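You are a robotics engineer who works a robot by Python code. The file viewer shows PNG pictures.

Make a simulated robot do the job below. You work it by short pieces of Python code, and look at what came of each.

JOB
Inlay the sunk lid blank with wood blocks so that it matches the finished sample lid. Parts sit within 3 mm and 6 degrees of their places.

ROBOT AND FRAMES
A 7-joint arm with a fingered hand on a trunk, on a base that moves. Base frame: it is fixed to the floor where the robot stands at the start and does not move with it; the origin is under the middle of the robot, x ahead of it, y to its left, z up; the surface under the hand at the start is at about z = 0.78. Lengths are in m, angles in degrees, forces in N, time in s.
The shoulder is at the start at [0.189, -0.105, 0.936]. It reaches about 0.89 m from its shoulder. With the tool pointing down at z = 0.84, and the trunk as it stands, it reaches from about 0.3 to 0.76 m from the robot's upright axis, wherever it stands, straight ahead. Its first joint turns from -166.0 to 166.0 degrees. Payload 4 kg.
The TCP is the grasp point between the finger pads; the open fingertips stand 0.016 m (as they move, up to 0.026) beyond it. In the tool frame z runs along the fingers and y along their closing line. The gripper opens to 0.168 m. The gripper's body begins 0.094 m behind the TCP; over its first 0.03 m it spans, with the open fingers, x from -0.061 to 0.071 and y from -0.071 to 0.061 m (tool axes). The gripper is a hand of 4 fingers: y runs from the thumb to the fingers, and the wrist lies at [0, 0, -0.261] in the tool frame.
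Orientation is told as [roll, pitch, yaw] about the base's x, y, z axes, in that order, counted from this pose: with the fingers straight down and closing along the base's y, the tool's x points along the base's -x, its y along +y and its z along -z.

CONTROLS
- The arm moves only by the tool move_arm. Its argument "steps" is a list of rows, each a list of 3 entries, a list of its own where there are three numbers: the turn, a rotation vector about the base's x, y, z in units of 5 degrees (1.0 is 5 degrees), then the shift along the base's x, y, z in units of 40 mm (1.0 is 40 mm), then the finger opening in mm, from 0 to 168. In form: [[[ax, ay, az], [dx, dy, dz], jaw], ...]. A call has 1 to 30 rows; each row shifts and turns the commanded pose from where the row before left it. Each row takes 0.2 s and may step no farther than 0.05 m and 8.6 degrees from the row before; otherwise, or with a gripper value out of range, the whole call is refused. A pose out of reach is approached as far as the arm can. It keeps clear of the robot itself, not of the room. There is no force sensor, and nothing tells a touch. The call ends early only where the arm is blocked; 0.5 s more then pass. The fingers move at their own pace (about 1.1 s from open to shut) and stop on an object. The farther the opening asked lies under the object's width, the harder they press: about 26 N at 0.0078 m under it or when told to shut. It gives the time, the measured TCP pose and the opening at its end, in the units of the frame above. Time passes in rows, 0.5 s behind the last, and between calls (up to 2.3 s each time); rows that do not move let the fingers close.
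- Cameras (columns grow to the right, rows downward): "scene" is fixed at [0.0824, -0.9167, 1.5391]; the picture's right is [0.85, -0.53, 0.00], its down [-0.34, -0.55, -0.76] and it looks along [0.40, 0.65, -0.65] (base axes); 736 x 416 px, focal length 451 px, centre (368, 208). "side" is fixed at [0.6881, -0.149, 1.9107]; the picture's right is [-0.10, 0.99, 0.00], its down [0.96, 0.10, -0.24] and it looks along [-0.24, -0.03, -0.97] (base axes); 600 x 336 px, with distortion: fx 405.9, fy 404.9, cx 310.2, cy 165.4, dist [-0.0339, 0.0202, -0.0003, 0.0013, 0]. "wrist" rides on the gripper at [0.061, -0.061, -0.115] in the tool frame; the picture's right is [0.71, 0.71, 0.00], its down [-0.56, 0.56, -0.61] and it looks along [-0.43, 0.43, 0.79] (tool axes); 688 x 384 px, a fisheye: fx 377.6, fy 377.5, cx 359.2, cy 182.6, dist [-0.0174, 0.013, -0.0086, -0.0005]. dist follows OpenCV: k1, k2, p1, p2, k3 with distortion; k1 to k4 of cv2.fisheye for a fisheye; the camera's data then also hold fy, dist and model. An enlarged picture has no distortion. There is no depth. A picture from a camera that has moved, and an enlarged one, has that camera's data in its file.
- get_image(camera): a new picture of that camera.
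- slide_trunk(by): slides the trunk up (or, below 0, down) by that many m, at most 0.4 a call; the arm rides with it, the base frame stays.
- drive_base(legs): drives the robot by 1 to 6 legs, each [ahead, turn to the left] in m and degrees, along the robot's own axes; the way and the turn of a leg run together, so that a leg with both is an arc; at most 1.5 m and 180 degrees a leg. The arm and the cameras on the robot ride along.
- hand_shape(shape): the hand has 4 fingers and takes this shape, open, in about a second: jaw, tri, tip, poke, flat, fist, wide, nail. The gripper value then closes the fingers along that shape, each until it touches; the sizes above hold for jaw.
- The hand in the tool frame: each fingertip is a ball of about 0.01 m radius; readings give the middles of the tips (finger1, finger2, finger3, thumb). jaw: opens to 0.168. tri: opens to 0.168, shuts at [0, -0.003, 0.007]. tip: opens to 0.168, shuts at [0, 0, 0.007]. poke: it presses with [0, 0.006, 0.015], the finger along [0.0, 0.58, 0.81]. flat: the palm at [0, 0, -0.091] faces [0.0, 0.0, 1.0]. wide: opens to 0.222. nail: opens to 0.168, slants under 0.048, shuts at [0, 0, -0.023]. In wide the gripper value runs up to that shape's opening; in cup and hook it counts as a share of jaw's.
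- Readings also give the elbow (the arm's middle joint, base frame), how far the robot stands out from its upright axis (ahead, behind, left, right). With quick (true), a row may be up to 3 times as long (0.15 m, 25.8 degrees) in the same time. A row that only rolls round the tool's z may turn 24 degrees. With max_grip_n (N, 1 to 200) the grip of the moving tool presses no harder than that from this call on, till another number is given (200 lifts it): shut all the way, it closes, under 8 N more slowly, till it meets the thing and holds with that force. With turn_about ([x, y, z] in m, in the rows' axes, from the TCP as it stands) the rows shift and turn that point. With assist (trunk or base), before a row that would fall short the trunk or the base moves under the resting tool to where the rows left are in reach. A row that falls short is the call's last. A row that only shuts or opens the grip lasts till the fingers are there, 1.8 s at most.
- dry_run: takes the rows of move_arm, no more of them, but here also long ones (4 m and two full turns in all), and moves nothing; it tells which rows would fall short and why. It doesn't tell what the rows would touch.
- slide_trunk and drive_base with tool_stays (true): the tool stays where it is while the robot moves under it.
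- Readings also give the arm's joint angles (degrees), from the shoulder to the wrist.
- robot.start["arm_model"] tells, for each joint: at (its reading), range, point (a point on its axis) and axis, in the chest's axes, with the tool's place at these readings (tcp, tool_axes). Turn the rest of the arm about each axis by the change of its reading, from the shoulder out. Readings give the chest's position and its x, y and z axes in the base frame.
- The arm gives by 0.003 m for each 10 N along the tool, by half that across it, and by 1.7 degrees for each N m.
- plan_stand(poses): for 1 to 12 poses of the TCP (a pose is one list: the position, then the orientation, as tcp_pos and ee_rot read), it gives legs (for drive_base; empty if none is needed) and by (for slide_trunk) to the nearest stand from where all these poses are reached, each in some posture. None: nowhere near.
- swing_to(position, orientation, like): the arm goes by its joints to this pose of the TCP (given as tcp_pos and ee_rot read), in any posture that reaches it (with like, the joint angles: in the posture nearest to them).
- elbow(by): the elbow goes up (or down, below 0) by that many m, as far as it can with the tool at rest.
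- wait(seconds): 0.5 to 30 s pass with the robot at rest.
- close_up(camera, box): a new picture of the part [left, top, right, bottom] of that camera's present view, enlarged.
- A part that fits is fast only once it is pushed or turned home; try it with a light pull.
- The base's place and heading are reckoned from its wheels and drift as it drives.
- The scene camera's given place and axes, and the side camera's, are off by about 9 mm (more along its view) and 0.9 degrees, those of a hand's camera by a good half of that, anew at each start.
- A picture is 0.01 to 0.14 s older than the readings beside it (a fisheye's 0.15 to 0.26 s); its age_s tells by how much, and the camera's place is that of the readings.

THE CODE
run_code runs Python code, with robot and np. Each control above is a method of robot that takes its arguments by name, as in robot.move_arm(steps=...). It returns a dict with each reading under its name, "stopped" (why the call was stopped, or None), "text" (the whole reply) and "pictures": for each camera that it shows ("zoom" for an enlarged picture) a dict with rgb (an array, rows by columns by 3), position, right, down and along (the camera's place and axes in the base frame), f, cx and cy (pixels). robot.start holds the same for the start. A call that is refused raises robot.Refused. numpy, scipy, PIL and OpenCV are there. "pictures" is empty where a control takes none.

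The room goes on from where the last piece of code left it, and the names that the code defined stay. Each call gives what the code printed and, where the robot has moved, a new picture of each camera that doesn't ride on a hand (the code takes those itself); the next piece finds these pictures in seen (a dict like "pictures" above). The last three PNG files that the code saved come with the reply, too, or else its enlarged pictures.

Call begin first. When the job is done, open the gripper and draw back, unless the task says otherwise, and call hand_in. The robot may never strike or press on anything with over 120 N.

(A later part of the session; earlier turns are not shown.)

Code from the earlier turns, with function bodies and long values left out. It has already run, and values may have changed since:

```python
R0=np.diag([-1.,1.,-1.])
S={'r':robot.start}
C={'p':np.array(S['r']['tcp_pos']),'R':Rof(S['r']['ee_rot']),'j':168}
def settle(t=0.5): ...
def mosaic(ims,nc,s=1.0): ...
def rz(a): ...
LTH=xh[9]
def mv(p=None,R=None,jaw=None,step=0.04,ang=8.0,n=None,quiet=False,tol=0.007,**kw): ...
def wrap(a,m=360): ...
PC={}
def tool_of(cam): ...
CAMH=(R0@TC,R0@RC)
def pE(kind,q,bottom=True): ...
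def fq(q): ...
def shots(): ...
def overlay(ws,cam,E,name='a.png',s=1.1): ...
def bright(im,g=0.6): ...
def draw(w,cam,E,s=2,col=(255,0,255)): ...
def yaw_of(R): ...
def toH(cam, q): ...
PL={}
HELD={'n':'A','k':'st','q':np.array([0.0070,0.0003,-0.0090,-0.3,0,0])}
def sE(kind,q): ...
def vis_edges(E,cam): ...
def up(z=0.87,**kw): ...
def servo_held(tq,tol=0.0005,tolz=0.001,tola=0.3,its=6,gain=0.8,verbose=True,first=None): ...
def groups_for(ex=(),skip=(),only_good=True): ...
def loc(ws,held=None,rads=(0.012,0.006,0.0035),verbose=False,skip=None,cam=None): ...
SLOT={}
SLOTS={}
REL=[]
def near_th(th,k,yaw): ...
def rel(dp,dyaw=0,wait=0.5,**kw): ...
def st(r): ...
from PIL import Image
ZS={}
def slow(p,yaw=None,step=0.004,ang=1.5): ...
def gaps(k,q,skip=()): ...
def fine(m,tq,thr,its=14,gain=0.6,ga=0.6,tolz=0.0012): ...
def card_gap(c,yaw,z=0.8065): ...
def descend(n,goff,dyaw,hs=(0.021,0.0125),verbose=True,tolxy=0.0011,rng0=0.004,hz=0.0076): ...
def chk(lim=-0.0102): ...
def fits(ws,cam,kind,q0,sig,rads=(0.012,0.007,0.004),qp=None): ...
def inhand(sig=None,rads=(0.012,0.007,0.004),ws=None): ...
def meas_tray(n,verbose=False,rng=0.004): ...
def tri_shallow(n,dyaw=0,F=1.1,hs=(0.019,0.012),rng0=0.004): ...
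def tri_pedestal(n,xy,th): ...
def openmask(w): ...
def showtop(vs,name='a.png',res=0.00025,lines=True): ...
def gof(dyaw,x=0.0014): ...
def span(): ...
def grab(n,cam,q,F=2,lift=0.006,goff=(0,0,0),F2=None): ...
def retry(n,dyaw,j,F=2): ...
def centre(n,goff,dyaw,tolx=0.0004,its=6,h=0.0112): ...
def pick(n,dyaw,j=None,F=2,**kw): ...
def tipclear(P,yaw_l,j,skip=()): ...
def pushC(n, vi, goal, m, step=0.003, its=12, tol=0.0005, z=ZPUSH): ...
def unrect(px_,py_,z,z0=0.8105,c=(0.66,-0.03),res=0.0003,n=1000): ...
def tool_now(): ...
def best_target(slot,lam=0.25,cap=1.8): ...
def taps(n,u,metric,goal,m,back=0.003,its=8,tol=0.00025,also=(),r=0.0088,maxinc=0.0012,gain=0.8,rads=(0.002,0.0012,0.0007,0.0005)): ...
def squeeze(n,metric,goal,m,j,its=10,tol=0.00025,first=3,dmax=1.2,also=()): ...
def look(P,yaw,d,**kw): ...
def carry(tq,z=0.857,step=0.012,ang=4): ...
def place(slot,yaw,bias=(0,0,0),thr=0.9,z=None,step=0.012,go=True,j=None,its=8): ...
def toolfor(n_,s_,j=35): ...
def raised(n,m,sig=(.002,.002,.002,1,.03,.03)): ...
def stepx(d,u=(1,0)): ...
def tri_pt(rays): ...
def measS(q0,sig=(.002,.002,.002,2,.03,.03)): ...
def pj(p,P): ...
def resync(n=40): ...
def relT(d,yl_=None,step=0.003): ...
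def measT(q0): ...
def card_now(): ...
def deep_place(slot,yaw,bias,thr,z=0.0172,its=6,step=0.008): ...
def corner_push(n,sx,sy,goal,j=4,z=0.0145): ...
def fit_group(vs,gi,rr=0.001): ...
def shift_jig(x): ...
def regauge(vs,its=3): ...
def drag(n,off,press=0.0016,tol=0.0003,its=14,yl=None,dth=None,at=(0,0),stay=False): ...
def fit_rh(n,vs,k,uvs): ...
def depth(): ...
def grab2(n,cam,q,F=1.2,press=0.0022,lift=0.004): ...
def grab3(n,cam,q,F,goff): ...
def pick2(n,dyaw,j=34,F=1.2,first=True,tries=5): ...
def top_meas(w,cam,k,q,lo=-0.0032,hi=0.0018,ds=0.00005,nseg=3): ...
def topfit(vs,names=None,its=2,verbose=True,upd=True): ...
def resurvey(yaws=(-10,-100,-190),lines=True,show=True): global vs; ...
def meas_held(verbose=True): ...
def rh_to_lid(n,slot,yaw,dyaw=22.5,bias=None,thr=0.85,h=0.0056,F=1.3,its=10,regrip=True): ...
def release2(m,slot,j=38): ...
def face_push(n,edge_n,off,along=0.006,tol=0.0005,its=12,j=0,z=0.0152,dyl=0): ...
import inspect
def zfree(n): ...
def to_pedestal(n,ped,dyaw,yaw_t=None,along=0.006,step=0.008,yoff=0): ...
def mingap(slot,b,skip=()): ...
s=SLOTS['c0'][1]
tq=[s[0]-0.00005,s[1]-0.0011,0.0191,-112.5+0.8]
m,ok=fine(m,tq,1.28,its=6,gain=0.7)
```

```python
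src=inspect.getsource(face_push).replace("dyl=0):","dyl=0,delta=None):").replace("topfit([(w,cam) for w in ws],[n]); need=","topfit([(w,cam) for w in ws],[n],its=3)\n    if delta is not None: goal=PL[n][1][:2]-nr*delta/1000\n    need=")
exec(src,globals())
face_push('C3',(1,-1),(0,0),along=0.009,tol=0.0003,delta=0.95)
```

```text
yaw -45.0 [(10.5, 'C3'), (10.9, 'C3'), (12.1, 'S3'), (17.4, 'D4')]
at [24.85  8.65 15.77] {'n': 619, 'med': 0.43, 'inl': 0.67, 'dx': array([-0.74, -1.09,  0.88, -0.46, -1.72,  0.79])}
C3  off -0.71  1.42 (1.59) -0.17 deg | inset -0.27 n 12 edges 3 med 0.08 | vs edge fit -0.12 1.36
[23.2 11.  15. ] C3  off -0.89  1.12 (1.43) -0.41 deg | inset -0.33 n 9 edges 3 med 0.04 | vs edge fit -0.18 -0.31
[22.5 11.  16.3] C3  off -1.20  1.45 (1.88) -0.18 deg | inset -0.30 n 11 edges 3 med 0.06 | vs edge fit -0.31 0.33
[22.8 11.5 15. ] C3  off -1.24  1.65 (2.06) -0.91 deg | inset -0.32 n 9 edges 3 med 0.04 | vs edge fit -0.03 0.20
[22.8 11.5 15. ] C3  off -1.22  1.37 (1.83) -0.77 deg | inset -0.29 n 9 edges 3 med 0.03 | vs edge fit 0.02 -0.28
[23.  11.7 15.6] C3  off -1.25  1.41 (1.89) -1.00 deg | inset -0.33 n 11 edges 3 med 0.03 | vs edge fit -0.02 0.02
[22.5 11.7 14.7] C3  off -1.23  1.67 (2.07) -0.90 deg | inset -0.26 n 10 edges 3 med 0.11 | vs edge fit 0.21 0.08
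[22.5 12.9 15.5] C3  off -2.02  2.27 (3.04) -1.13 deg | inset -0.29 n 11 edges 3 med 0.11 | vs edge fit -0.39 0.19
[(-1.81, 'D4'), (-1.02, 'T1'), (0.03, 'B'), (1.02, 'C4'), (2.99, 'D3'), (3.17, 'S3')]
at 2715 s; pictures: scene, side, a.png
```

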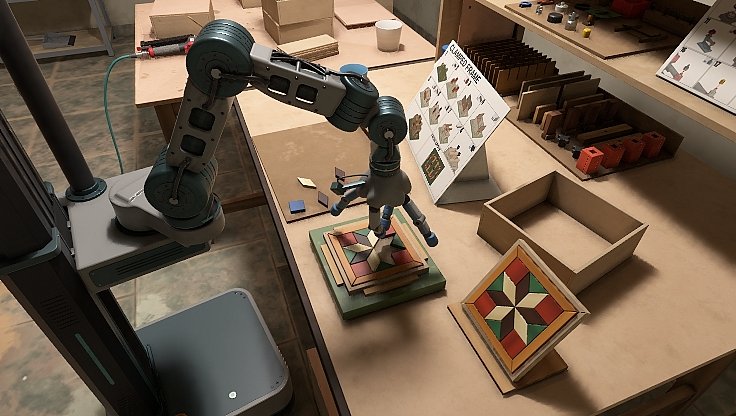

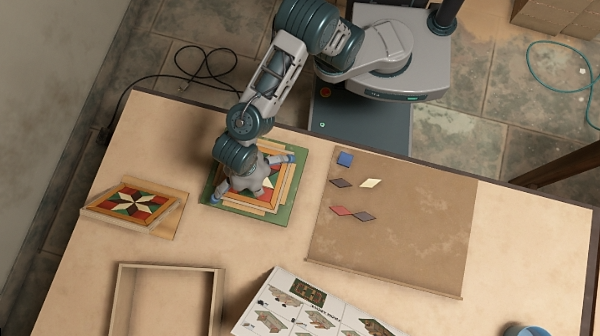

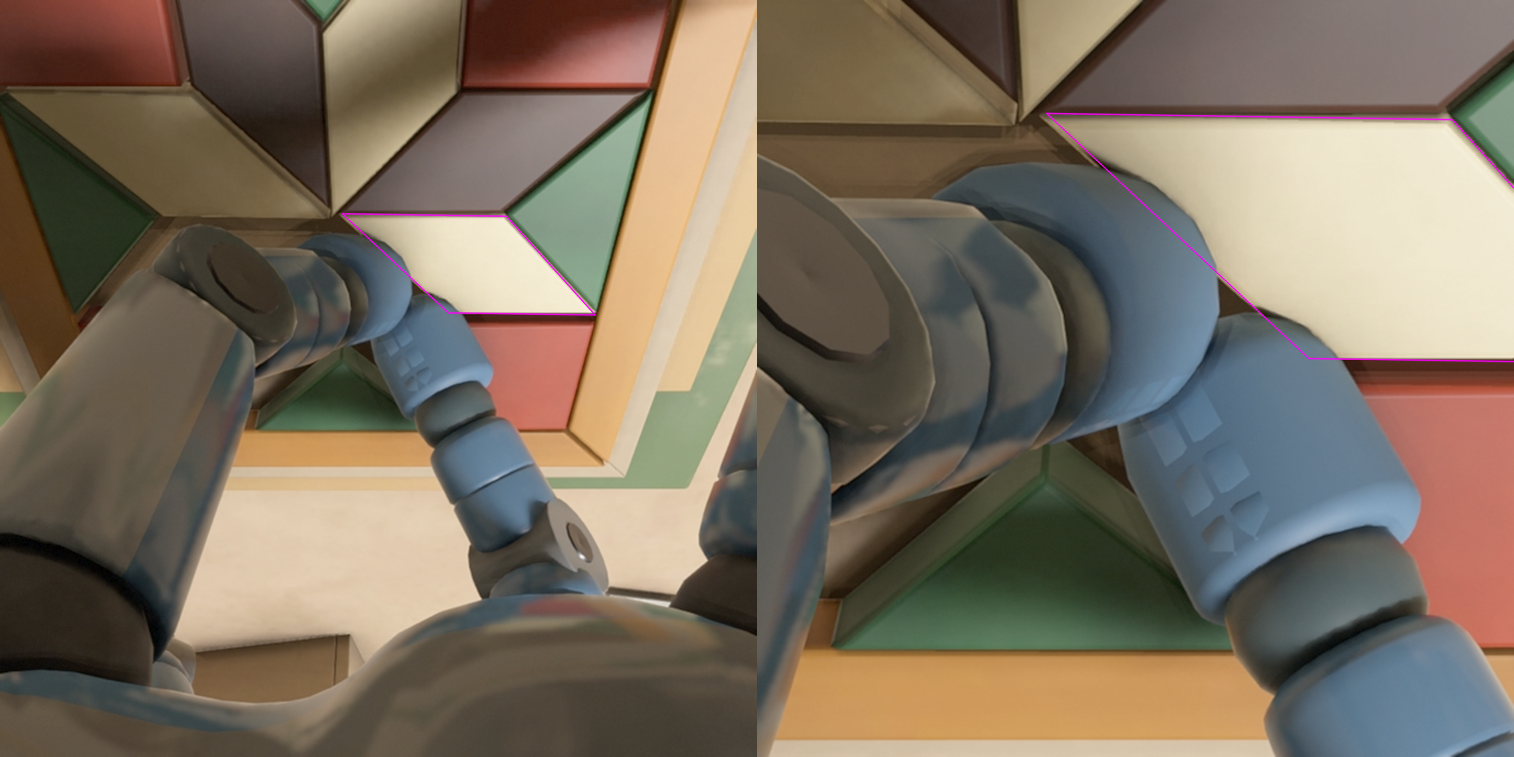

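```python
PL['C3'][1][:2]=SLOT['C3'][:2]+np.array([-1.7,1.0])/1000; PL['C3'][1][3]=SLOT['C3'][2]+wrap(PL['C3'][1][3]-SLOT['C3'][2],180)*0+round((PL['C3'][1][3]-SLOT['C3'][2])/180)*180
PL['D4'][1][:2]=SLOT['D4'][:2]+np.array([-0.9,0.3])/1000
resurvey()
for s_ in ['d0','d3','c3']: best_target(s_)
```

```text
A   top -0.12 -0.75 (0.76) -0.12 | edge -0.14 -0.77 (0.78) -0.14
B   top  0.40  0.58 (0.70) -0.11 | edge  0.38  0.39 (0.55) -0.09
S1  top -0.24  0.15 (0.29) -0.25 | edge -0.47 -0.04 (0.48) -0.27
T1  top -1.34  0.64 (1.49) -0.13 | edge -0.75  0.41 (0.85) -0.04
D4  top -1.01  0.72 (1.25) -0.58 | edge -0.39  0.08 (0.40) -0.26
Ds  top  1.02 -0.64 (1.21) -0.05 | edge  0.64 -0.45 (0.79) -0.10
T2  top -0.15 -1.36 (1.37)  0.07 | edge -0.34 -1.00 (1.06) -0.09
T3  top -0.71  0.81 (1.08) -0.08 | edge -1.07  0.54 (1.20) -0.01
S2  top -0.88 -0.72 (1.14)  0.09 | edge -1.06 -1.01 (1.46) -0.17
C4  top  0.47 -0.28 (0.55)  0.66 | edge  0.44 -0.18 (0.47)  0.29
Cs  top  0.62  0.10 (0.63) -0.06 | edge  0.51  0.31 (0.59) -0.11
S3  top  1.02  0.17 (1.03) -0.29 | edge  0.64 -0.08 (0.65) -0.33
S4  top  1.01 -1.25 (1.61)  0.14 | edge  1.07 -1.19 (1.60) -0.15
T4  top  1.11  0.87 (1.41) -0.16 | edge  1.08  1.08 (1.53) -0.51
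D3  top -0.86  0.88 (1.23)  1.08 | edge -0.91  0.66 (1.13)  0.62
C2  top -0.45  0.51 (0.68) -1.12 | edge -0.54  0.55 (0.76) -1.10
C3  top -1.27  1.17 (1.73) -0.07 | edge -1.31  1.29 (1.84) -0.46
d0 ('dark',) bias [-0.35 -0.2  -0.13] [(1.12, 'T4'), (1.14, 'C4'), (1.23, 'S3'), (1.3, 'C2'), (2.4, 'D4'), (2.48, 'D3'), (2.56, 'Cs'), (2.66, 'C3')]
d3 ('dark',) bias [ 0.26  0.59 -1.11] [(1.72, 'S4'), (1.74, 'C2'), (2.0, 'T2'), (2.03, 'C4'), (2.55, 'Ds'), (2.84, 'D4'), (3.65, 'C3'), (3.67, 'D3')]
c3 ('cream',) bias [ 0.26 -0.4   0.53] [(1.74, 'C2'), (1.74, 'C4'), (1.77, 'Cs'), (1.77, 'S4'), (2.13, 'T4'), (2.8, 'D4'), (3.95, 'D3')]
at 2725 s; pictures: scene, side, a.png
```

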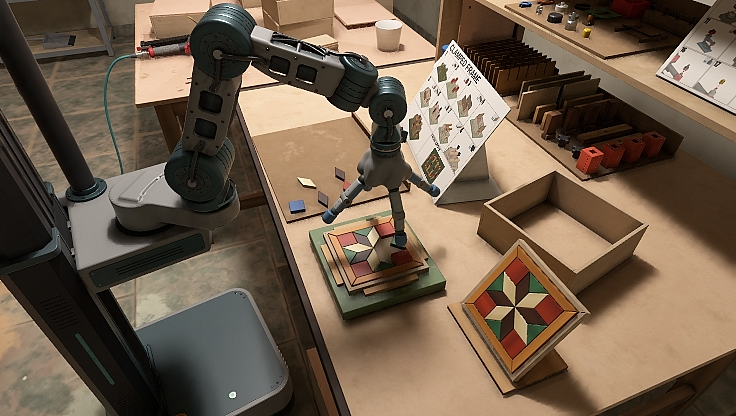

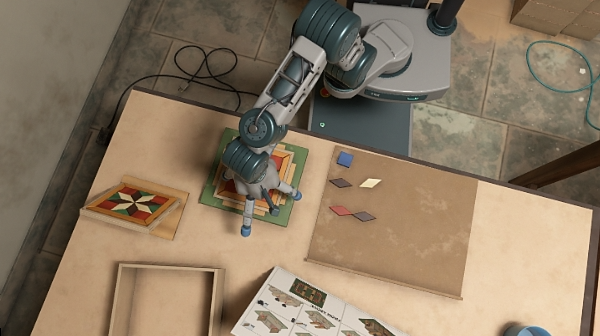

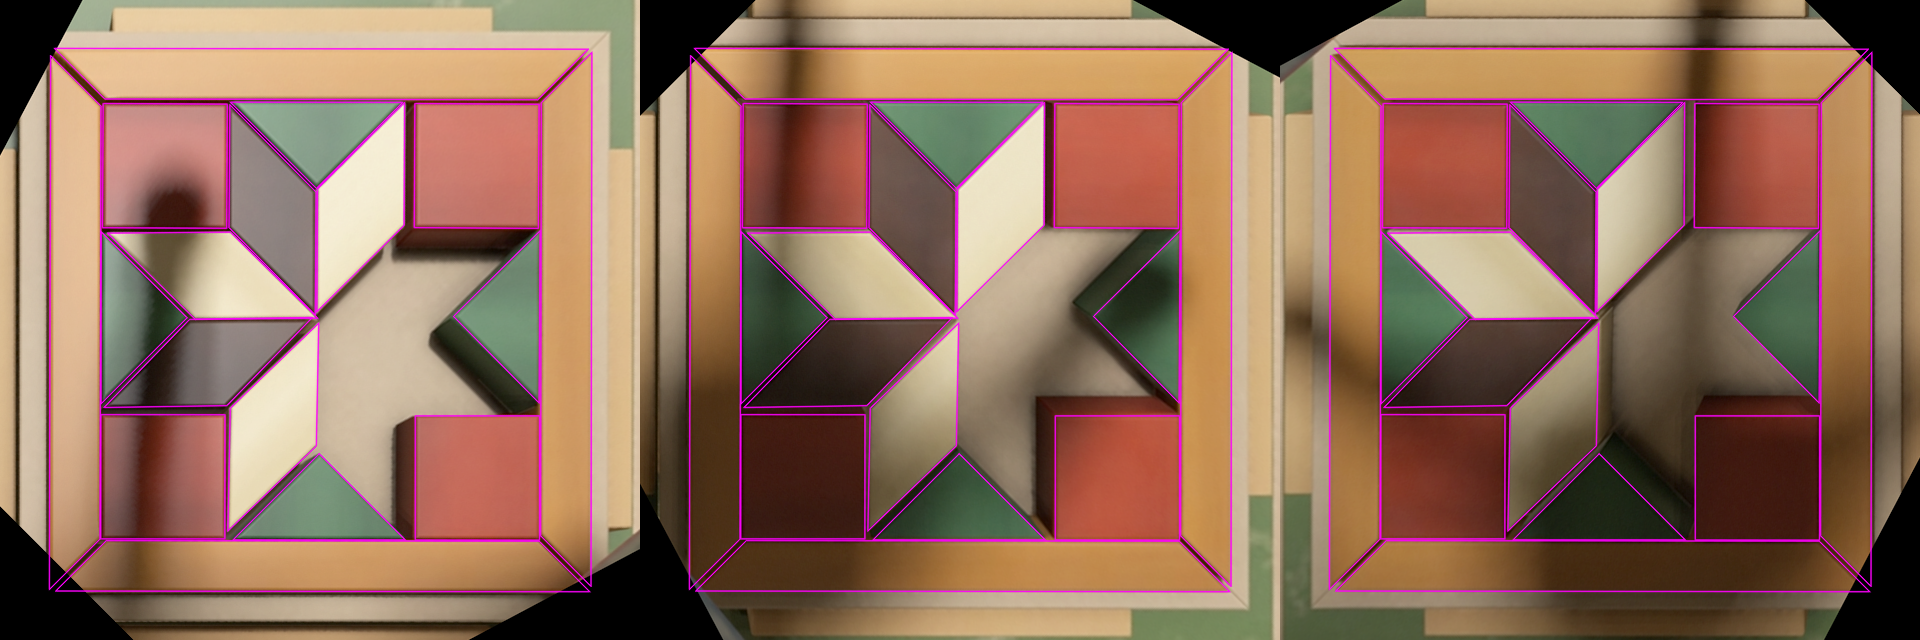

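```python
PC['D1'][1][2]-=180
up(0.89)
pick2('D1',22.5)
ws=shots(); ims=[draw(dict(w,rgb=bright(w['rgb'],0.6)),CAMH,vis_edges(sE('rh',HELD['q']),CAMH),1.1) for w in ws]; Image.fromarray(mosaic(ims,2)).save('a.png')
```

```text
clear [(17.6, 'blue'), (27.4, 'redr'), (38.6, 'C1')] yaw -74.7
resync [1.  5.3 0.3] [ 0.11 -0.02 -0.01]
 tool in piece [-0.16 -0.19  9.53] -0.27 z 0.8075 165 0.67
 tool in piece [-0.    0.49  8.61] -0.44 z 0.8066 167 0.83
 shut t 2738.8 w 21.6 f2 22.2 6.8 th -20.4 7.1 f1 121.9 -10.3 f3 -121.8 -11.6 z 0.8064 -2.13 0.33 -8.09 th -23.01 tilt 0.33 -0.02 0.93
   t 2742.3 w 22.7 f2 22.2 6.8 th -20.1 6.8 f1 121.9 -10.3 f3 -120.3 -10.4 z 0.8099 -1.55 0.32 -8.74 th -23.03 tilt -0.21 0.30 127 0.97
   t 2743.7 w 22.7 f2 22.2 6.8 th -20.1 6.8 f1 121.9 -10.3 f3 -120.3 -10.4 z 0.8129 -1.57 0.34 -8.78 th -23.14 tilt -0.18 0.11 130 0.95
   t 2744.7 w 22.7 f2 22.2 6.8 th -20.1 6.8 f1 121.9 -10.3 f3 -120.3 -10.4 z 0.8129 -1.57 0.40 -8.85 th -23.23 tilt -0.29 -0.04 129 0.95
creeps; put back
held 445.01 -90.71 804.01 th -97.15 tilt -0.27 0.32
down 445.32 -90.95 798.56 th -96.90 tilt -0.03 -0.09 t 2746.0 w 22.7 f2 22.2 6.8 th -20.1 6.8 f1 121.9 -10.3 f3 -120.3 -10.4 z 0.8063
 tool in piece [ 0.67  0.18 10.36] 0.0 z 0.8084 173 0.71
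 tool in piece [-0.36  0.54  9.41] -0.03 z 0.8074 170 0.71
 tool in piece [-0.88 -0.49  9.55] 0.02 z 0.8076 174 0.56
 tool in piece [-0.48 -0.69  9.35] -0.27 z 0.8074 178 0.67
 shut t 2755.5 w 22.9 f2 21.3 7.4 th -20.6 6.8 f1 122.0 -10.0 f3 -120.9 -9.7 z 0.8065 -2.12 -0.44 -7.69 th -22.78 tilt 0.25 0.18 0.87
   t 2758.6 w 23.1 f2 21.3 7.4 th -20.6 6.8 f1 122.0 -10.0 f3 -120.9 -9.7 z 0.8080 -2.73 -1.30 -6.68 th -22.40 tilt 1.18 0.35 127 0.95
   t 2760.1 w 23.1 f2 21.3 7.4 th -20.6 6.8 f1 122.0 -10.0 f3 -120.9 -9.7 z 0.8109 -1.49 -0.33 -8.60 th -22.84 tilt 0.90 0.39 128 0.96
   t 2761.1 w 23.1 f2 21.3 7.4 th -20.6 6.8 f1 122.0 -10.0 f3 -120.9 -9.7 z 0.8109 -1.48 -0.28 -8.66 th -22.88 tilt 0.79 0.33 128 0.96
creeps; put back
held 444.68 -92.54 802.60 th -97.15 tilt 0.61 -0.65
down 444.78 -91.91 800.31 th -96.69 tilt 0.98 -0.83 t 2762.7 w 23.1 f2 21.3 7.4 th -20.6 6.8 f1 122.0 -10.0 f3 -120.9 -9.7 z 0.8076
 tool in piece [-0.42  0.32 10.33] -0.29 z 0.8083 160 0.68
 tool in piece [-0.3  -0.1   9.69] 0.06 z 0.8077 158 0.77
 tool in piece [-0.18  0.48  8.75] -0.45 z 0.8068 166 0.75
 shut t 2771.4 w 24.0 f2 22.2 7.1 th -21.2 6.2 f1 122.6 -10.3 f3 -123.3 -11.1 z 0.8065 -2.48 -0.01 -7.70 th -22.87 tilt 0.24 0.09 0.9
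   t 2774.5 w 24.1 f2 22.2 7.1 th -21.2 6.2 f1 122.6 -10.3 f3 -123.3 -11.1 z 0.8086 -3.63 -1.09 -6.01 th -22.54 tilt 1.30 -0.39 133 0.95
   t 2775.8 w 24.1 f2 22.2 7.1 th -21.2 6.2 f1 122.6 -10.3 f3 -123.3 -11.1 z 0.8110 -5.39 -2.63 -3.20 th -21.87 tilt 2.43 -0.55 130 0.8
   t 2776.8 w 24.1 f2 22.2 7.1 th -21.2 6.2 f1 122.6 -10.3 f3 -123.3 -11.1 z 0.8110 -5.55 -2.82 -2.95 th -21.98 tilt 3.16 -1.00 127 0.87
creeps; put back
held 441.43 -88.79 807.77 th -96.33 tilt -0.16 -3.49
down 445.77 -91.56 799.97 th -96.95 tilt 0.45 -0.98 t 2778.6 w 25.1 f2 21.9 6.2 th -20.6 6.2 f1 122.6 -10.3 f3 -123.3 -11.1 z 0.8069
 tool in piece [-0.06 -1.34 10.24] 0.12 z 0.8083 180 0.61
 tool in piece [ 1.45 -0.43  8.51] 0.04 z 0.8065 179 0.85
 tool in piece [0.03 0.09 9.51] 0.02 z 0.8075 172 0.79
 tool in piece [0.18 0.21 7.96] 0.04 z 0.8060 173 0.86
 shut t 2788.5 w 35.5 f2 26.1 5.7 th -26.8 6.2 f1 121.9 -9.8 f3 -121.1 -11.2 z 0.8061 -2.04 -0.44 -7.53 th -22.56 tilt 0.09 -0.27 0.92
   t 2792.1 w 22.5 f2 20.4 5.7 th -19.6 7.3 f1 122.2 -10.3 f3 -121.1 -11.2 z 0.8085 -0.55 -0.98 -9.30 th -22.00 tilt -0.02 0.19 122 0.89
   t 2793.7 w 18.5 f2 17.2 6.4 th -17.2 6.6 f1 123.2 -12.3 f3 -124.0 -12.3 z 0.8130 -2.80 -3.28 -6.53 th -22.09 tilt 0.29 -0.20 56 0.8
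   t 2794.7 w 17.0 f2 15.7 4.7 th -15.7 5.8 f1 122.1 -11.0 f3 -121.8 -10.8 z 0.8131 -0.48 -1.25 -12.77 th -22.08 tilt -0.16 0.66 115 0.88
missed
 tool in piece [-0.48 -0.5   9.69] 0.02 z 0.8077 166 0.62
 tool in piece [-0.49  0.95  8.84] -0.17 z 0.8068 166 0.81
 shut t 2805.9 w 20.6 f2 21.2 7.0 th -20.6 6.7 f1 120.9 -9.9 f3 -121.1 -10.4 z 0.8070 -1.76 -0.68 -8.25 th -22.42 tilt 0.36 0.04 0.9
   t 2809.1 w 20.7 f2 21.2 7.0 th -20.6 6.7 f1 120.9 -9.9 f3 -121.1 -10.4 z 0.8094 -1.97 -0.81 -7.94 th -22.24 tilt 0.46 0.17 130 0.93
   t 2810.7 w 20.7 f2 21.2 7.0 th -20.6 6.7 f1 120.9 -9.9 f3 -121.1 -10.4 z 0.8110 -1.20 -0.20 -9.09 th -22.43 tilt 0.05 0.39 130 0.97
   t 2811.7 w 20.7 f2 21.2 7.0 th -20.6 6.7 f1 120.9 -9.9 f3 -121.1 -10.4 z 0.8109 -1.19 -0.20 -9.10 th -22.43 tilt -0.01 0.42 130 0.97
at 2812 s; pictures: scene, side, a.png
```

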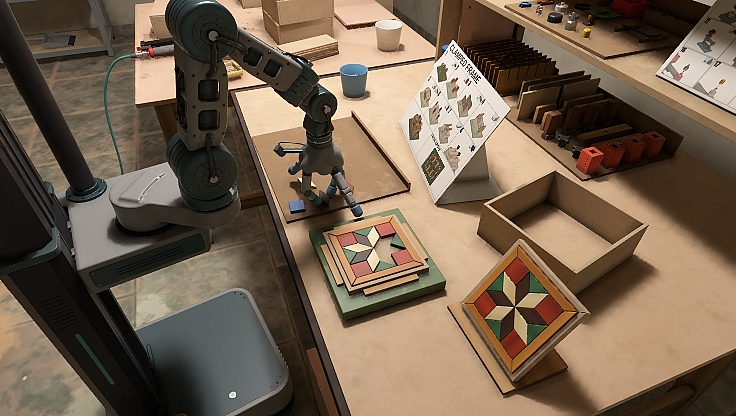

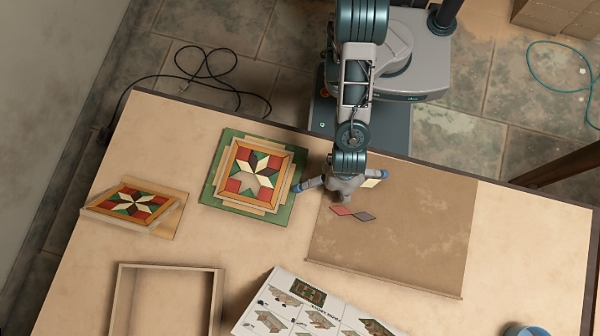

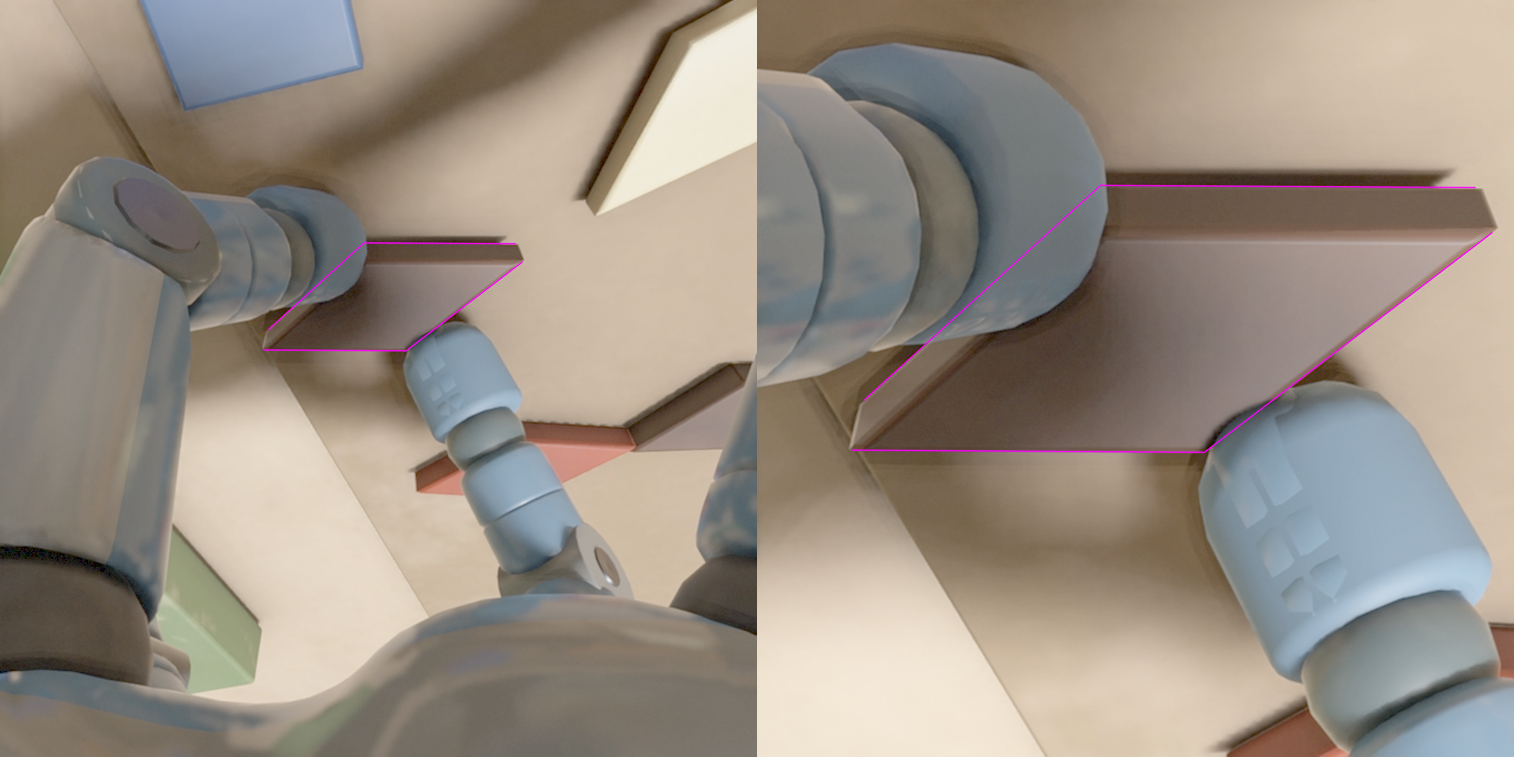

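```python
to_pedestal('D1','C1',22.5,along=0.0)
ZS['D1']=0.8082
ws,cam,q=zfree('D1')
```

```text
t 2816.1 w 20.7 f2 21.2 7.0 th -20.6 6.7 f1 120.9 -9.9 f3 -121.1 -10.4 z 0.8209 -0.85 0.18 -9.77 th -22.64 tilt -0.63 0.38 130 0.82
  held 438.04 -11.92 810.97 th -90.33 tilt -0.15 1.05
down 437.95 -12.16 808.55 th -90.64 tilt -0.79 1.08 t 2817.3 w 20.7 f2 21.2 7.0 th -20.6 6.7 f1 120.9 -9.9 f3 -121.1 -10.4 z 0.8190
437.93 -12.62 807.30 th -90.05 tilt -0.00 0.00 {'n': 166, 'med': 0.55, 'inl': 0.6, 'mag': 8.2}
yaw -67.3 437.50 -12.22 808.20 th -90.22 tilt -0.00 -0.00 0.25 | free 437.42 -12.19 808.34 th -90.22 tilt -0.00 -0.00 {'n': 168, 'med': 0.23, 'inl': 0.85, 'mag': 8.4} tool z 0.8188
at 2819 s; pictures: scene, side, a.png
```

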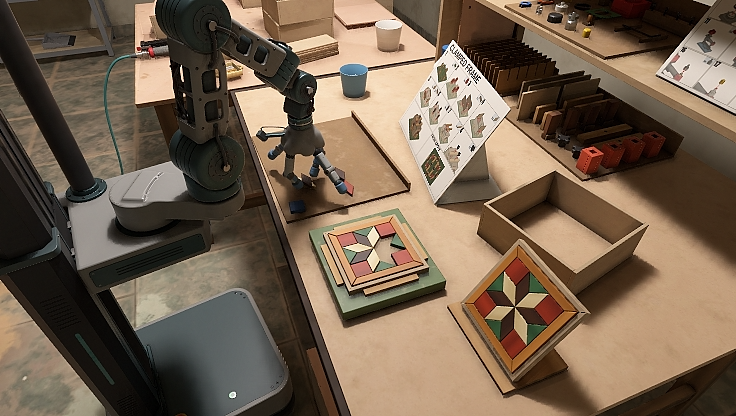

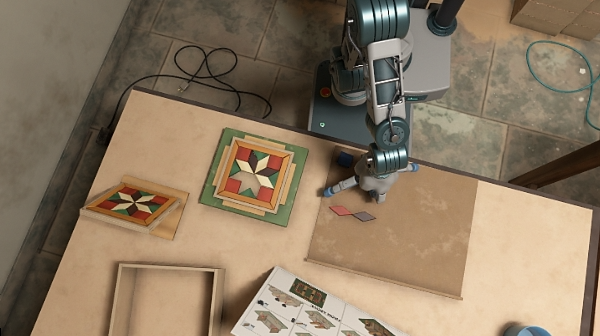

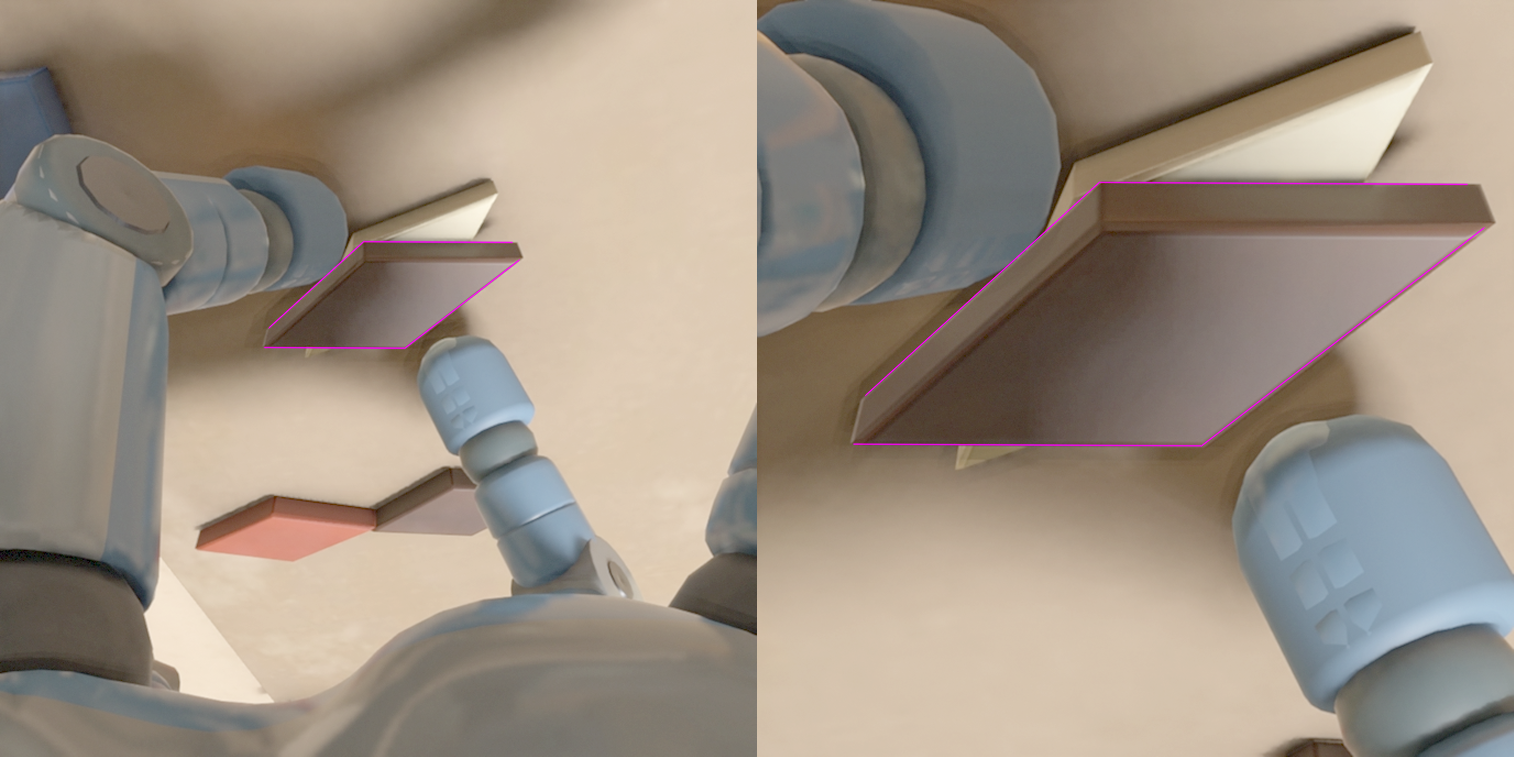

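```python
def deepgrab2(n,dyaw,h=0.0056,F=1.3,ty=-0.0002,tx=-0.0016,its=8):
    for i in range(its):
        ws,cam,q,pt,Rt,info=meas_tray(n,rng=0.0018); PC[n][1]=np.array([q[0],q[1],q[3]]); qh=toH(cam,q); ea=wrap(q[3]+dyaw-yaw_of(Rt),180)
        e=qh[:3]-[tx,ty,-h]; print(' block in hand',fq(qh),round(ea,2),info)
        if info['inl']<0.5: overlay(ws,cam,vis_edges(sE(PC[n][0],q),cam)); raise RuntimeError('poor fit')
        if (abs(e[0])<0.0008 and abs(e[1])<0.0004 and abs(e[2])<0.0008 and abs(ea)<1) or i==its-1: break
        rel(rz(yaw_of(Rt))@(e*[0.6,0.6,0.85 if abs(e[2])>0.0015 else 0.5]),ea if abs(ea)>0.4 else 0,step=0.002)
    HELD.clear(); HELD.update(n=n,k=PC[n][0],q=qh)
    r=mv(jaw=0,n=1,quiet=True,max_grip_n=F); settle(1.0); print(' shut',st(S['r']))
    ws,qh,info=inhand(); HELD['q']=qh; print('   ',fq(qh),info)
    rel([0,0,0.006],step=0.002); ws=chk()
    slow([C['p'][0],C['p'][1],0.826],step=0.002); slow([0.585,0.03,0.826],step=0.008)
    ws=shots()
    for i in range(4): ws,qh,info=inhand(ws=ws); HELD['q']=qh
    print('ref',fq(qh),info); HELD['ref']=qh.copy()
    ims=[draw(dict(w,rgb=bright(w['rgb'],0.6)),CAMH,vis_edges(sE('rh',HELD['q']),CAMH),1.1) for w in ws]; Image.fromarray(mosaic(ims,2)).save('a.png')
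deepgrab2('D1',22.5)
```

```text
block in hand -0.99 0.05 -10.57 th -22.73 tilt 0.05 -0.08 -0.23 {'n': 166, 'med': 0.24, 'inl': 0.84, 'mag': 8.4}
 block in hand -0.96 0.21 -5.87 th -22.77 tilt 0.05 -0.13 -0.27 {'n': 170, 'med': 0.22, 'inl': 0.83, 'mag': 7.7}
 block in hand -1.76 -0.32 -6.05 th -22.75 tilt -0.02 -0.11 -0.25 {'n': 167, 'med': 0.22, 'inl': 0.81, 'mag': 8.1}
 shut t 2823.8 w 25.1 f2 21.6 7.7 th -21.0 5.5 f1 121.4 -10.0 f3 -121.6 -9.5 z 0.8142
    -1.80 0.65 -5.45 th -22.59 tilt -0.34 -0.23 {'n': 130, 'med': 0.17, 'inl': 0.86, 'mag': 8.2}
   t 2825.3 w 25.1 f2 21.6 7.7 th -21.0 5.5 f1 121.4 -10.0 f3 -121.6 -9.5 z 0.8188 -1.63 0.72 -5.60 th -22.45 tilt -0.50 0.15 130 0.92
   t 2826.8 w 25.1 f2 21.6 7.7 th -21.0 5.5 f1 121.4 -10.0 f3 -121.6 -9.5 z 0.8276 -1.58 0.69 -5.58 th -22.29 tilt -0.46 0.46 130 0.94
   t 2831.8 w 25.1 f2 21.6 7.7 th -21.0 5.5 f1 121.4 -10.0 f3 -121.6 -9.5 z 0.8268 -1.53 0.70 -5.58 th -22.16 tilt -0.71 0.70 130 0.95
ref -1.46 0.64 -5.49 th -21.91 tilt -0.81 1.18 {'n': 130, 'med': 0.18, 'inl': 0.95, 'mag': 7.1}
at 2832 s; pictures: scene, side, a.png
```

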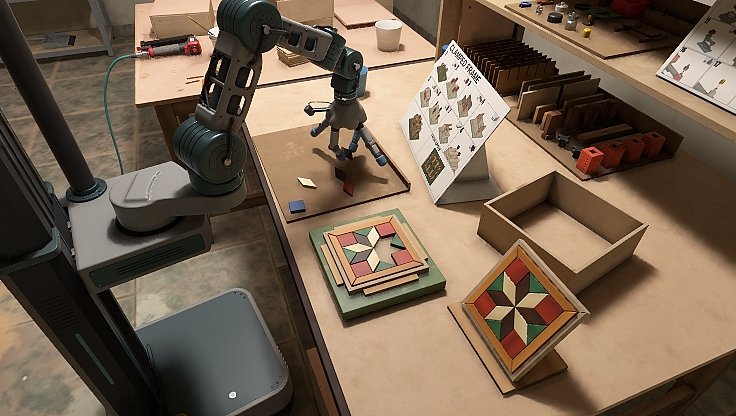

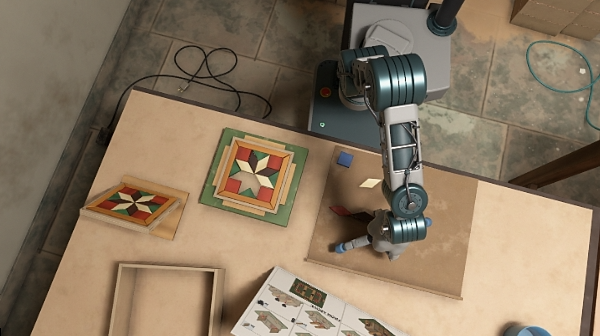

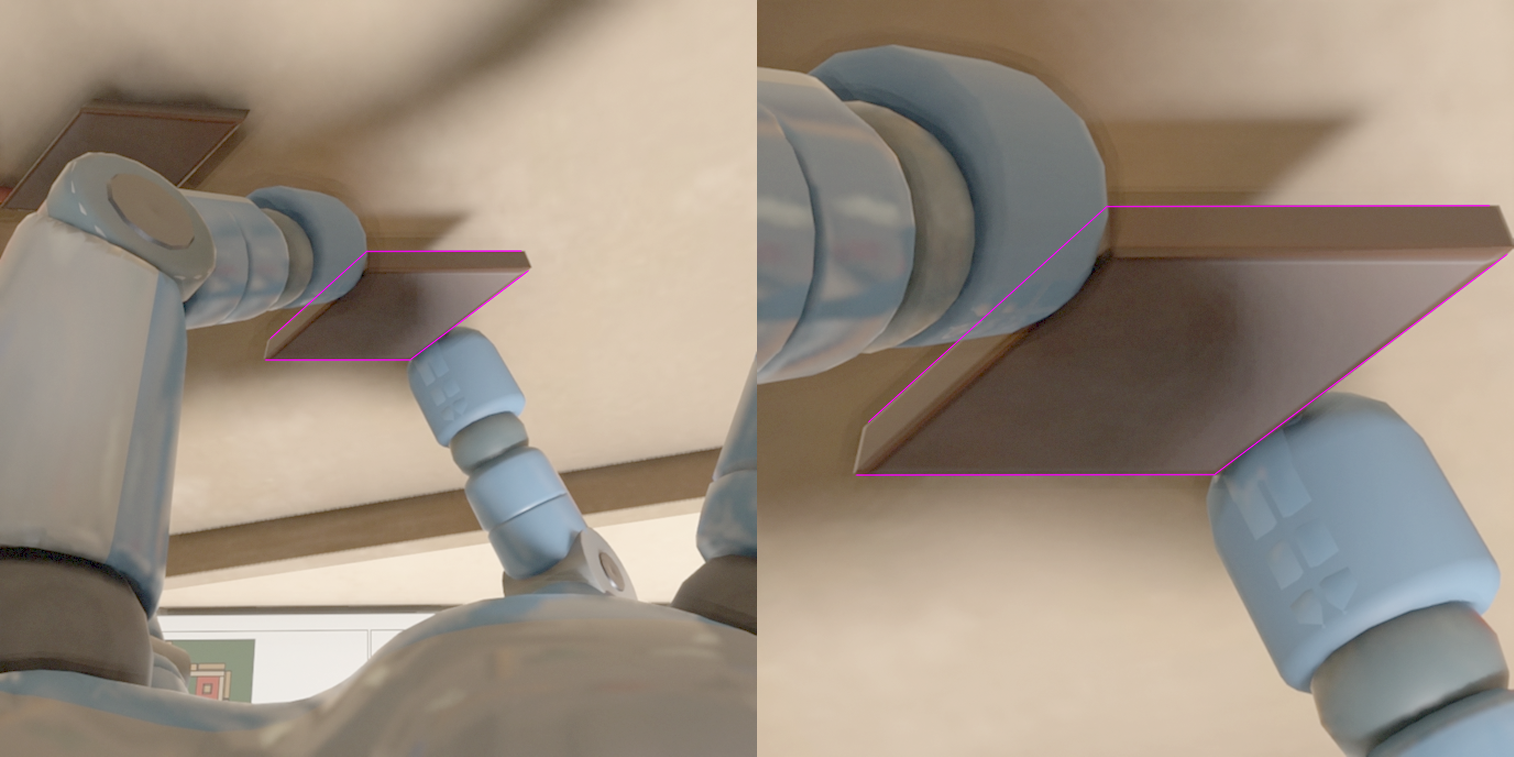

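```python
def landing(m,kk=0.8):
    ws,cam,q=m; Rh=tool_of(cam)[1]@R0; ql=q.copy(); ql[:2]+=(Rh@np.array([0,kk*(-0.00025-HELD['q'][1]),0]))[:2]; return ql
def fine2(m,slot,bias,thr,its=10,gain=0.6,z=None,kk=0.8):
    s=SLOTS[slot][1]; z=z or 0.0245+HELD['ref'][2]
    for i in range(its+1):
        ql=landing(m,kk); g=gaps('rh',ql); e=np.r_[s[:2]+np.array(bias[:2])/1000,z]-ql[:3]; ea=wrap(s[2]+bias[2]-ql[3],180)
        print('    err',(e*1000).round(2),round(ea,2),g[:4])
        ok=g[0][0]>=thr and abs(e[2])<0.0012 and np.linalg.norm(e[:2])<0.0008
        if ok or i==its: break
        if abs(e[2])<0.0006: e[2]=0
        rel(rz(LTH)@(e*gain),ea*0.6 if abs(ea)>0.15 else 0,step=0.003); m=meas_held()
    ws,cam,q=m; overlay(ws,cam,vis_edges([e for g_ in groups_for() for e in g_[1]],cam)+vis_edges(sE('rh',q),cam)); return m,ok
def to_slot(slot,yaw,bias,thr,its=10):
    s=SLOTS[slot][1]; th=near_th(s[2]+bias[2],'rh',yaw); xy=s[:2]+np.array(bias[:2])/1000; z=0.0245+HELD['ref'][2]
    carry([xy[0],xy[1],z+0.006,th],step=0.008,ang=3)
    m,ok=servo_held([xy[0],xy[1],z+0.002,th],tol=0.0012,tolz=0.0015,tola=0.6,its=2)
    return fine2(m,slot,bias,thr,its=its)
b=best_target('d0')
m,ok=to_slot('d0',-144.8,b,0.95); print(ok,loc.info)
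```

```text
d0 ('dark',) bias [-0.35 -0.2  -0.13] [(1.12, 'T4'), (1.14, 'C4'), (1.23, 'S3'), (1.3, 'C2'), (2.4, 'D4'), (2.48, 'D3'), (2.56, 'Cs'), (2.66, 'C3')]
   t 2839.0 w 25.1 f2 21.6 7.7 th -21.0 5.5 f1 121.4 -10.0 f3 -121.6 -9.5 z 0.8575 -1.67 0.62 -5.51 th -22.37 tilt -0.33 0.06 128 0.97
yaw -145.5 t 2847.0 w 25.1 f2 21.6 7.7 th -21.0 5.5 f1 121.4 -10.0 f3 -121.6 -9.5 z 0.8576
 lid 34.00 10.11 23.94 th -157.29 tilt 1.60 -0.40 | hand -1.69 0.79 -5.49 -21.7 130 0.97 0.16
 lid 32.08 13.70 21.76 th -157.85 tilt 1.66 -0.42 | hand -1.66 0.78 -5.49 -21.7 130 0.97 0.11
    err [ 0.79 -0.97 -2.76] 0.22 [(0.36, 'S3'), (1.1, 'C4'), (1.12, 'D3'), (1.38, 'C3')]
 lid 32.20 13.60 20.09 th -157.87 tilt 1.67 -0.39 | hand -1.66 0.77 -5.48 -21.7 130 0.94 0.11
    err [ 0.66 -0.87 -1.09] 0.23 [(0.46, 'S3'), (1.12, 'C4'), (1.28, 'D3'), (1.54, 'C3')]
 lid 32.79 12.12 19.93 th -157.85 tilt 1.65 -0.40 | hand -1.67 0.78 -5.49 -21.7 130 0.96 0.12
    err [ 0.07  0.6  -0.92] 0.21 [(0.75, 'T4'), (1.07, 'C2'), (1.4, 'C4'), (1.93, 'S3')]
 lid 32.75 12.12 18.85 th -157.34 tilt 1.66 -0.42 | hand -1.67 0.78 -5.49 -21.7 130 0.98 0.11
    err [0.13 0.61 0.15] -0.29 [(0.77, 'T4'), (1.13, 'C2'), (1.65, 'C4'), (1.67, 'S3')]
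 lid 33.70 14.02 19.76 th -157.31 tilt 1.65 -0.40 | hand -1.68 0.80 -5.50 -21.7 129 0.98 0.14
    err [-0.82 -1.3  -0.76] -0.32 [(-0.25, 'S3'), (1.44, 'T4'), (1.81, 'Cs'), (2.29, 'C3')]
 lid 33.22 12.86 18.53 th -157.86 tilt 1.66 -0.39 | hand -1.66 0.78 -5.49 -21.7 130 0.96 0.1
    err [-0.35 -0.13  0.48] 0.23 [(0.97, 'T4'), (1.19, 'S3'), (1.31, 'C4'), (1.57, 'C2')]
True {'n': 648, 'med': 0.23, 'inl': 0.84, 'dx': array([-1.01,  1.38,  1.16,  1.38, -0.25,  1.26])}
at 2854 s; pictures: scene, side, a.png
```

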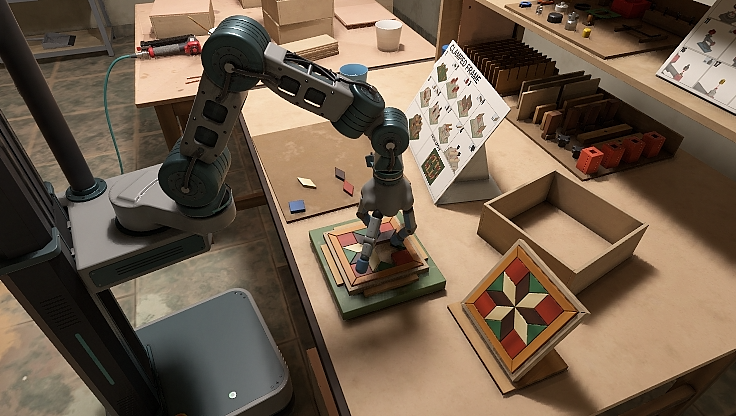

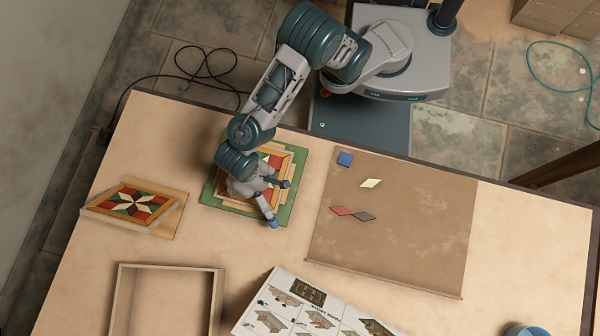

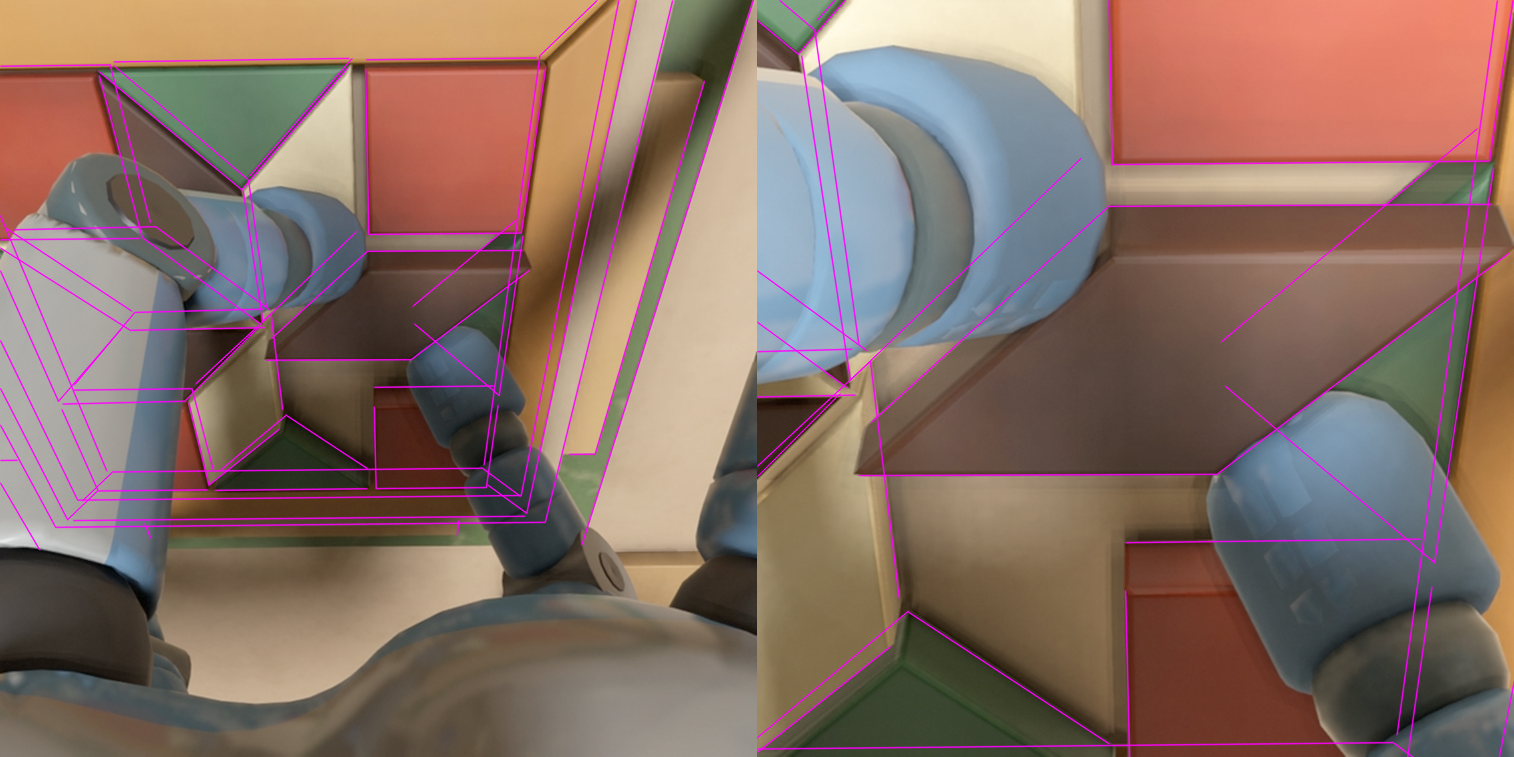

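```python
m,ok=fine2(m,'d0',b,0.93,its=10,kk=0.65,gain=0.5)
print(ok,fq(m[2]))
if ok:
    qh=HELD['q'].copy(); ws2,cam2=release2(m,'d0',j=31)
    overlay([dict(w,rgb=bright(w['rgb'],0.6)) for w in ws2],cam2,pE('rh',PL['D1'][1],False),'b.png')
```

```text
err [-0.46 -0.02  0.48] 0.23 [(0.82, 'T4'), (1.3, 'S3'), (1.32, 'C4'), (1.59, 'C2')]
 lid 31.92 12.23 18.55 th -157.83 tilt 1.67 -0.41 | hand -1.67 0.78 -5.49 -21.7 130 0.95 0.11
    err [0.84 0.61 0.46] 0.2 [(0.8, 'C2'), (0.88, 'C4'), (1.29, 'T4'), (1.94, 'S3')]
 lid 32.63 12.23 18.30 th -157.33 tilt 1.65 -0.43 | hand -1.67 0.79 -5.49 -21.7 130 0.96 0.13
    err [0.13 0.61 0.71] -0.3 [(0.77, 'T4'), (1.13, 'C2'), (1.65, 'C4'), (1.67, 'S3')]
 lid 32.71 12.18 19.23 th -157.84 tilt 1.65 -0.41 | hand -1.67 0.78 -5.49 -21.7 130 0.95 0.1
    err [ 0.05  0.65 -0.23] 0.21 [(0.7, 'T4'), (1.09, 'C2'), (1.46, 'C4'), (1.98, 'S3')]
 lid 33.14 13.14 19.14 th -157.85 tilt 1.65 -0.39 | hand -1.66 0.78 -5.49 -21.7 129 0.97 0.09
    err [-0.38 -0.3  -0.13] 0.22 [(1.02, 'S3'), (1.07, 'T4'), (1.44, 'C4'), (1.74, 'C2')]
True 33.14 13.14 19.14 th -157.85 tilt 1.65 -0.39
D1  off  0.49  0.01 (0.49)  0.40 deg | inset -0.27 n 18 edges 3 med 0.04 | vs edge fit 0.01 0.39
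 release shift in hand axes -0.21 -0.24, 0.75 deg [(0.64, 'T4'), (0.72, 'S3'), (1.83, 'Cs'), (1.9, 'C4'), (2.15, 'C2'), (3.06, 'C3'), (3.23, 'D3'), (3.23, 'D4')]
at 2860 s; pictures: scene, side, a.png, b.png
```

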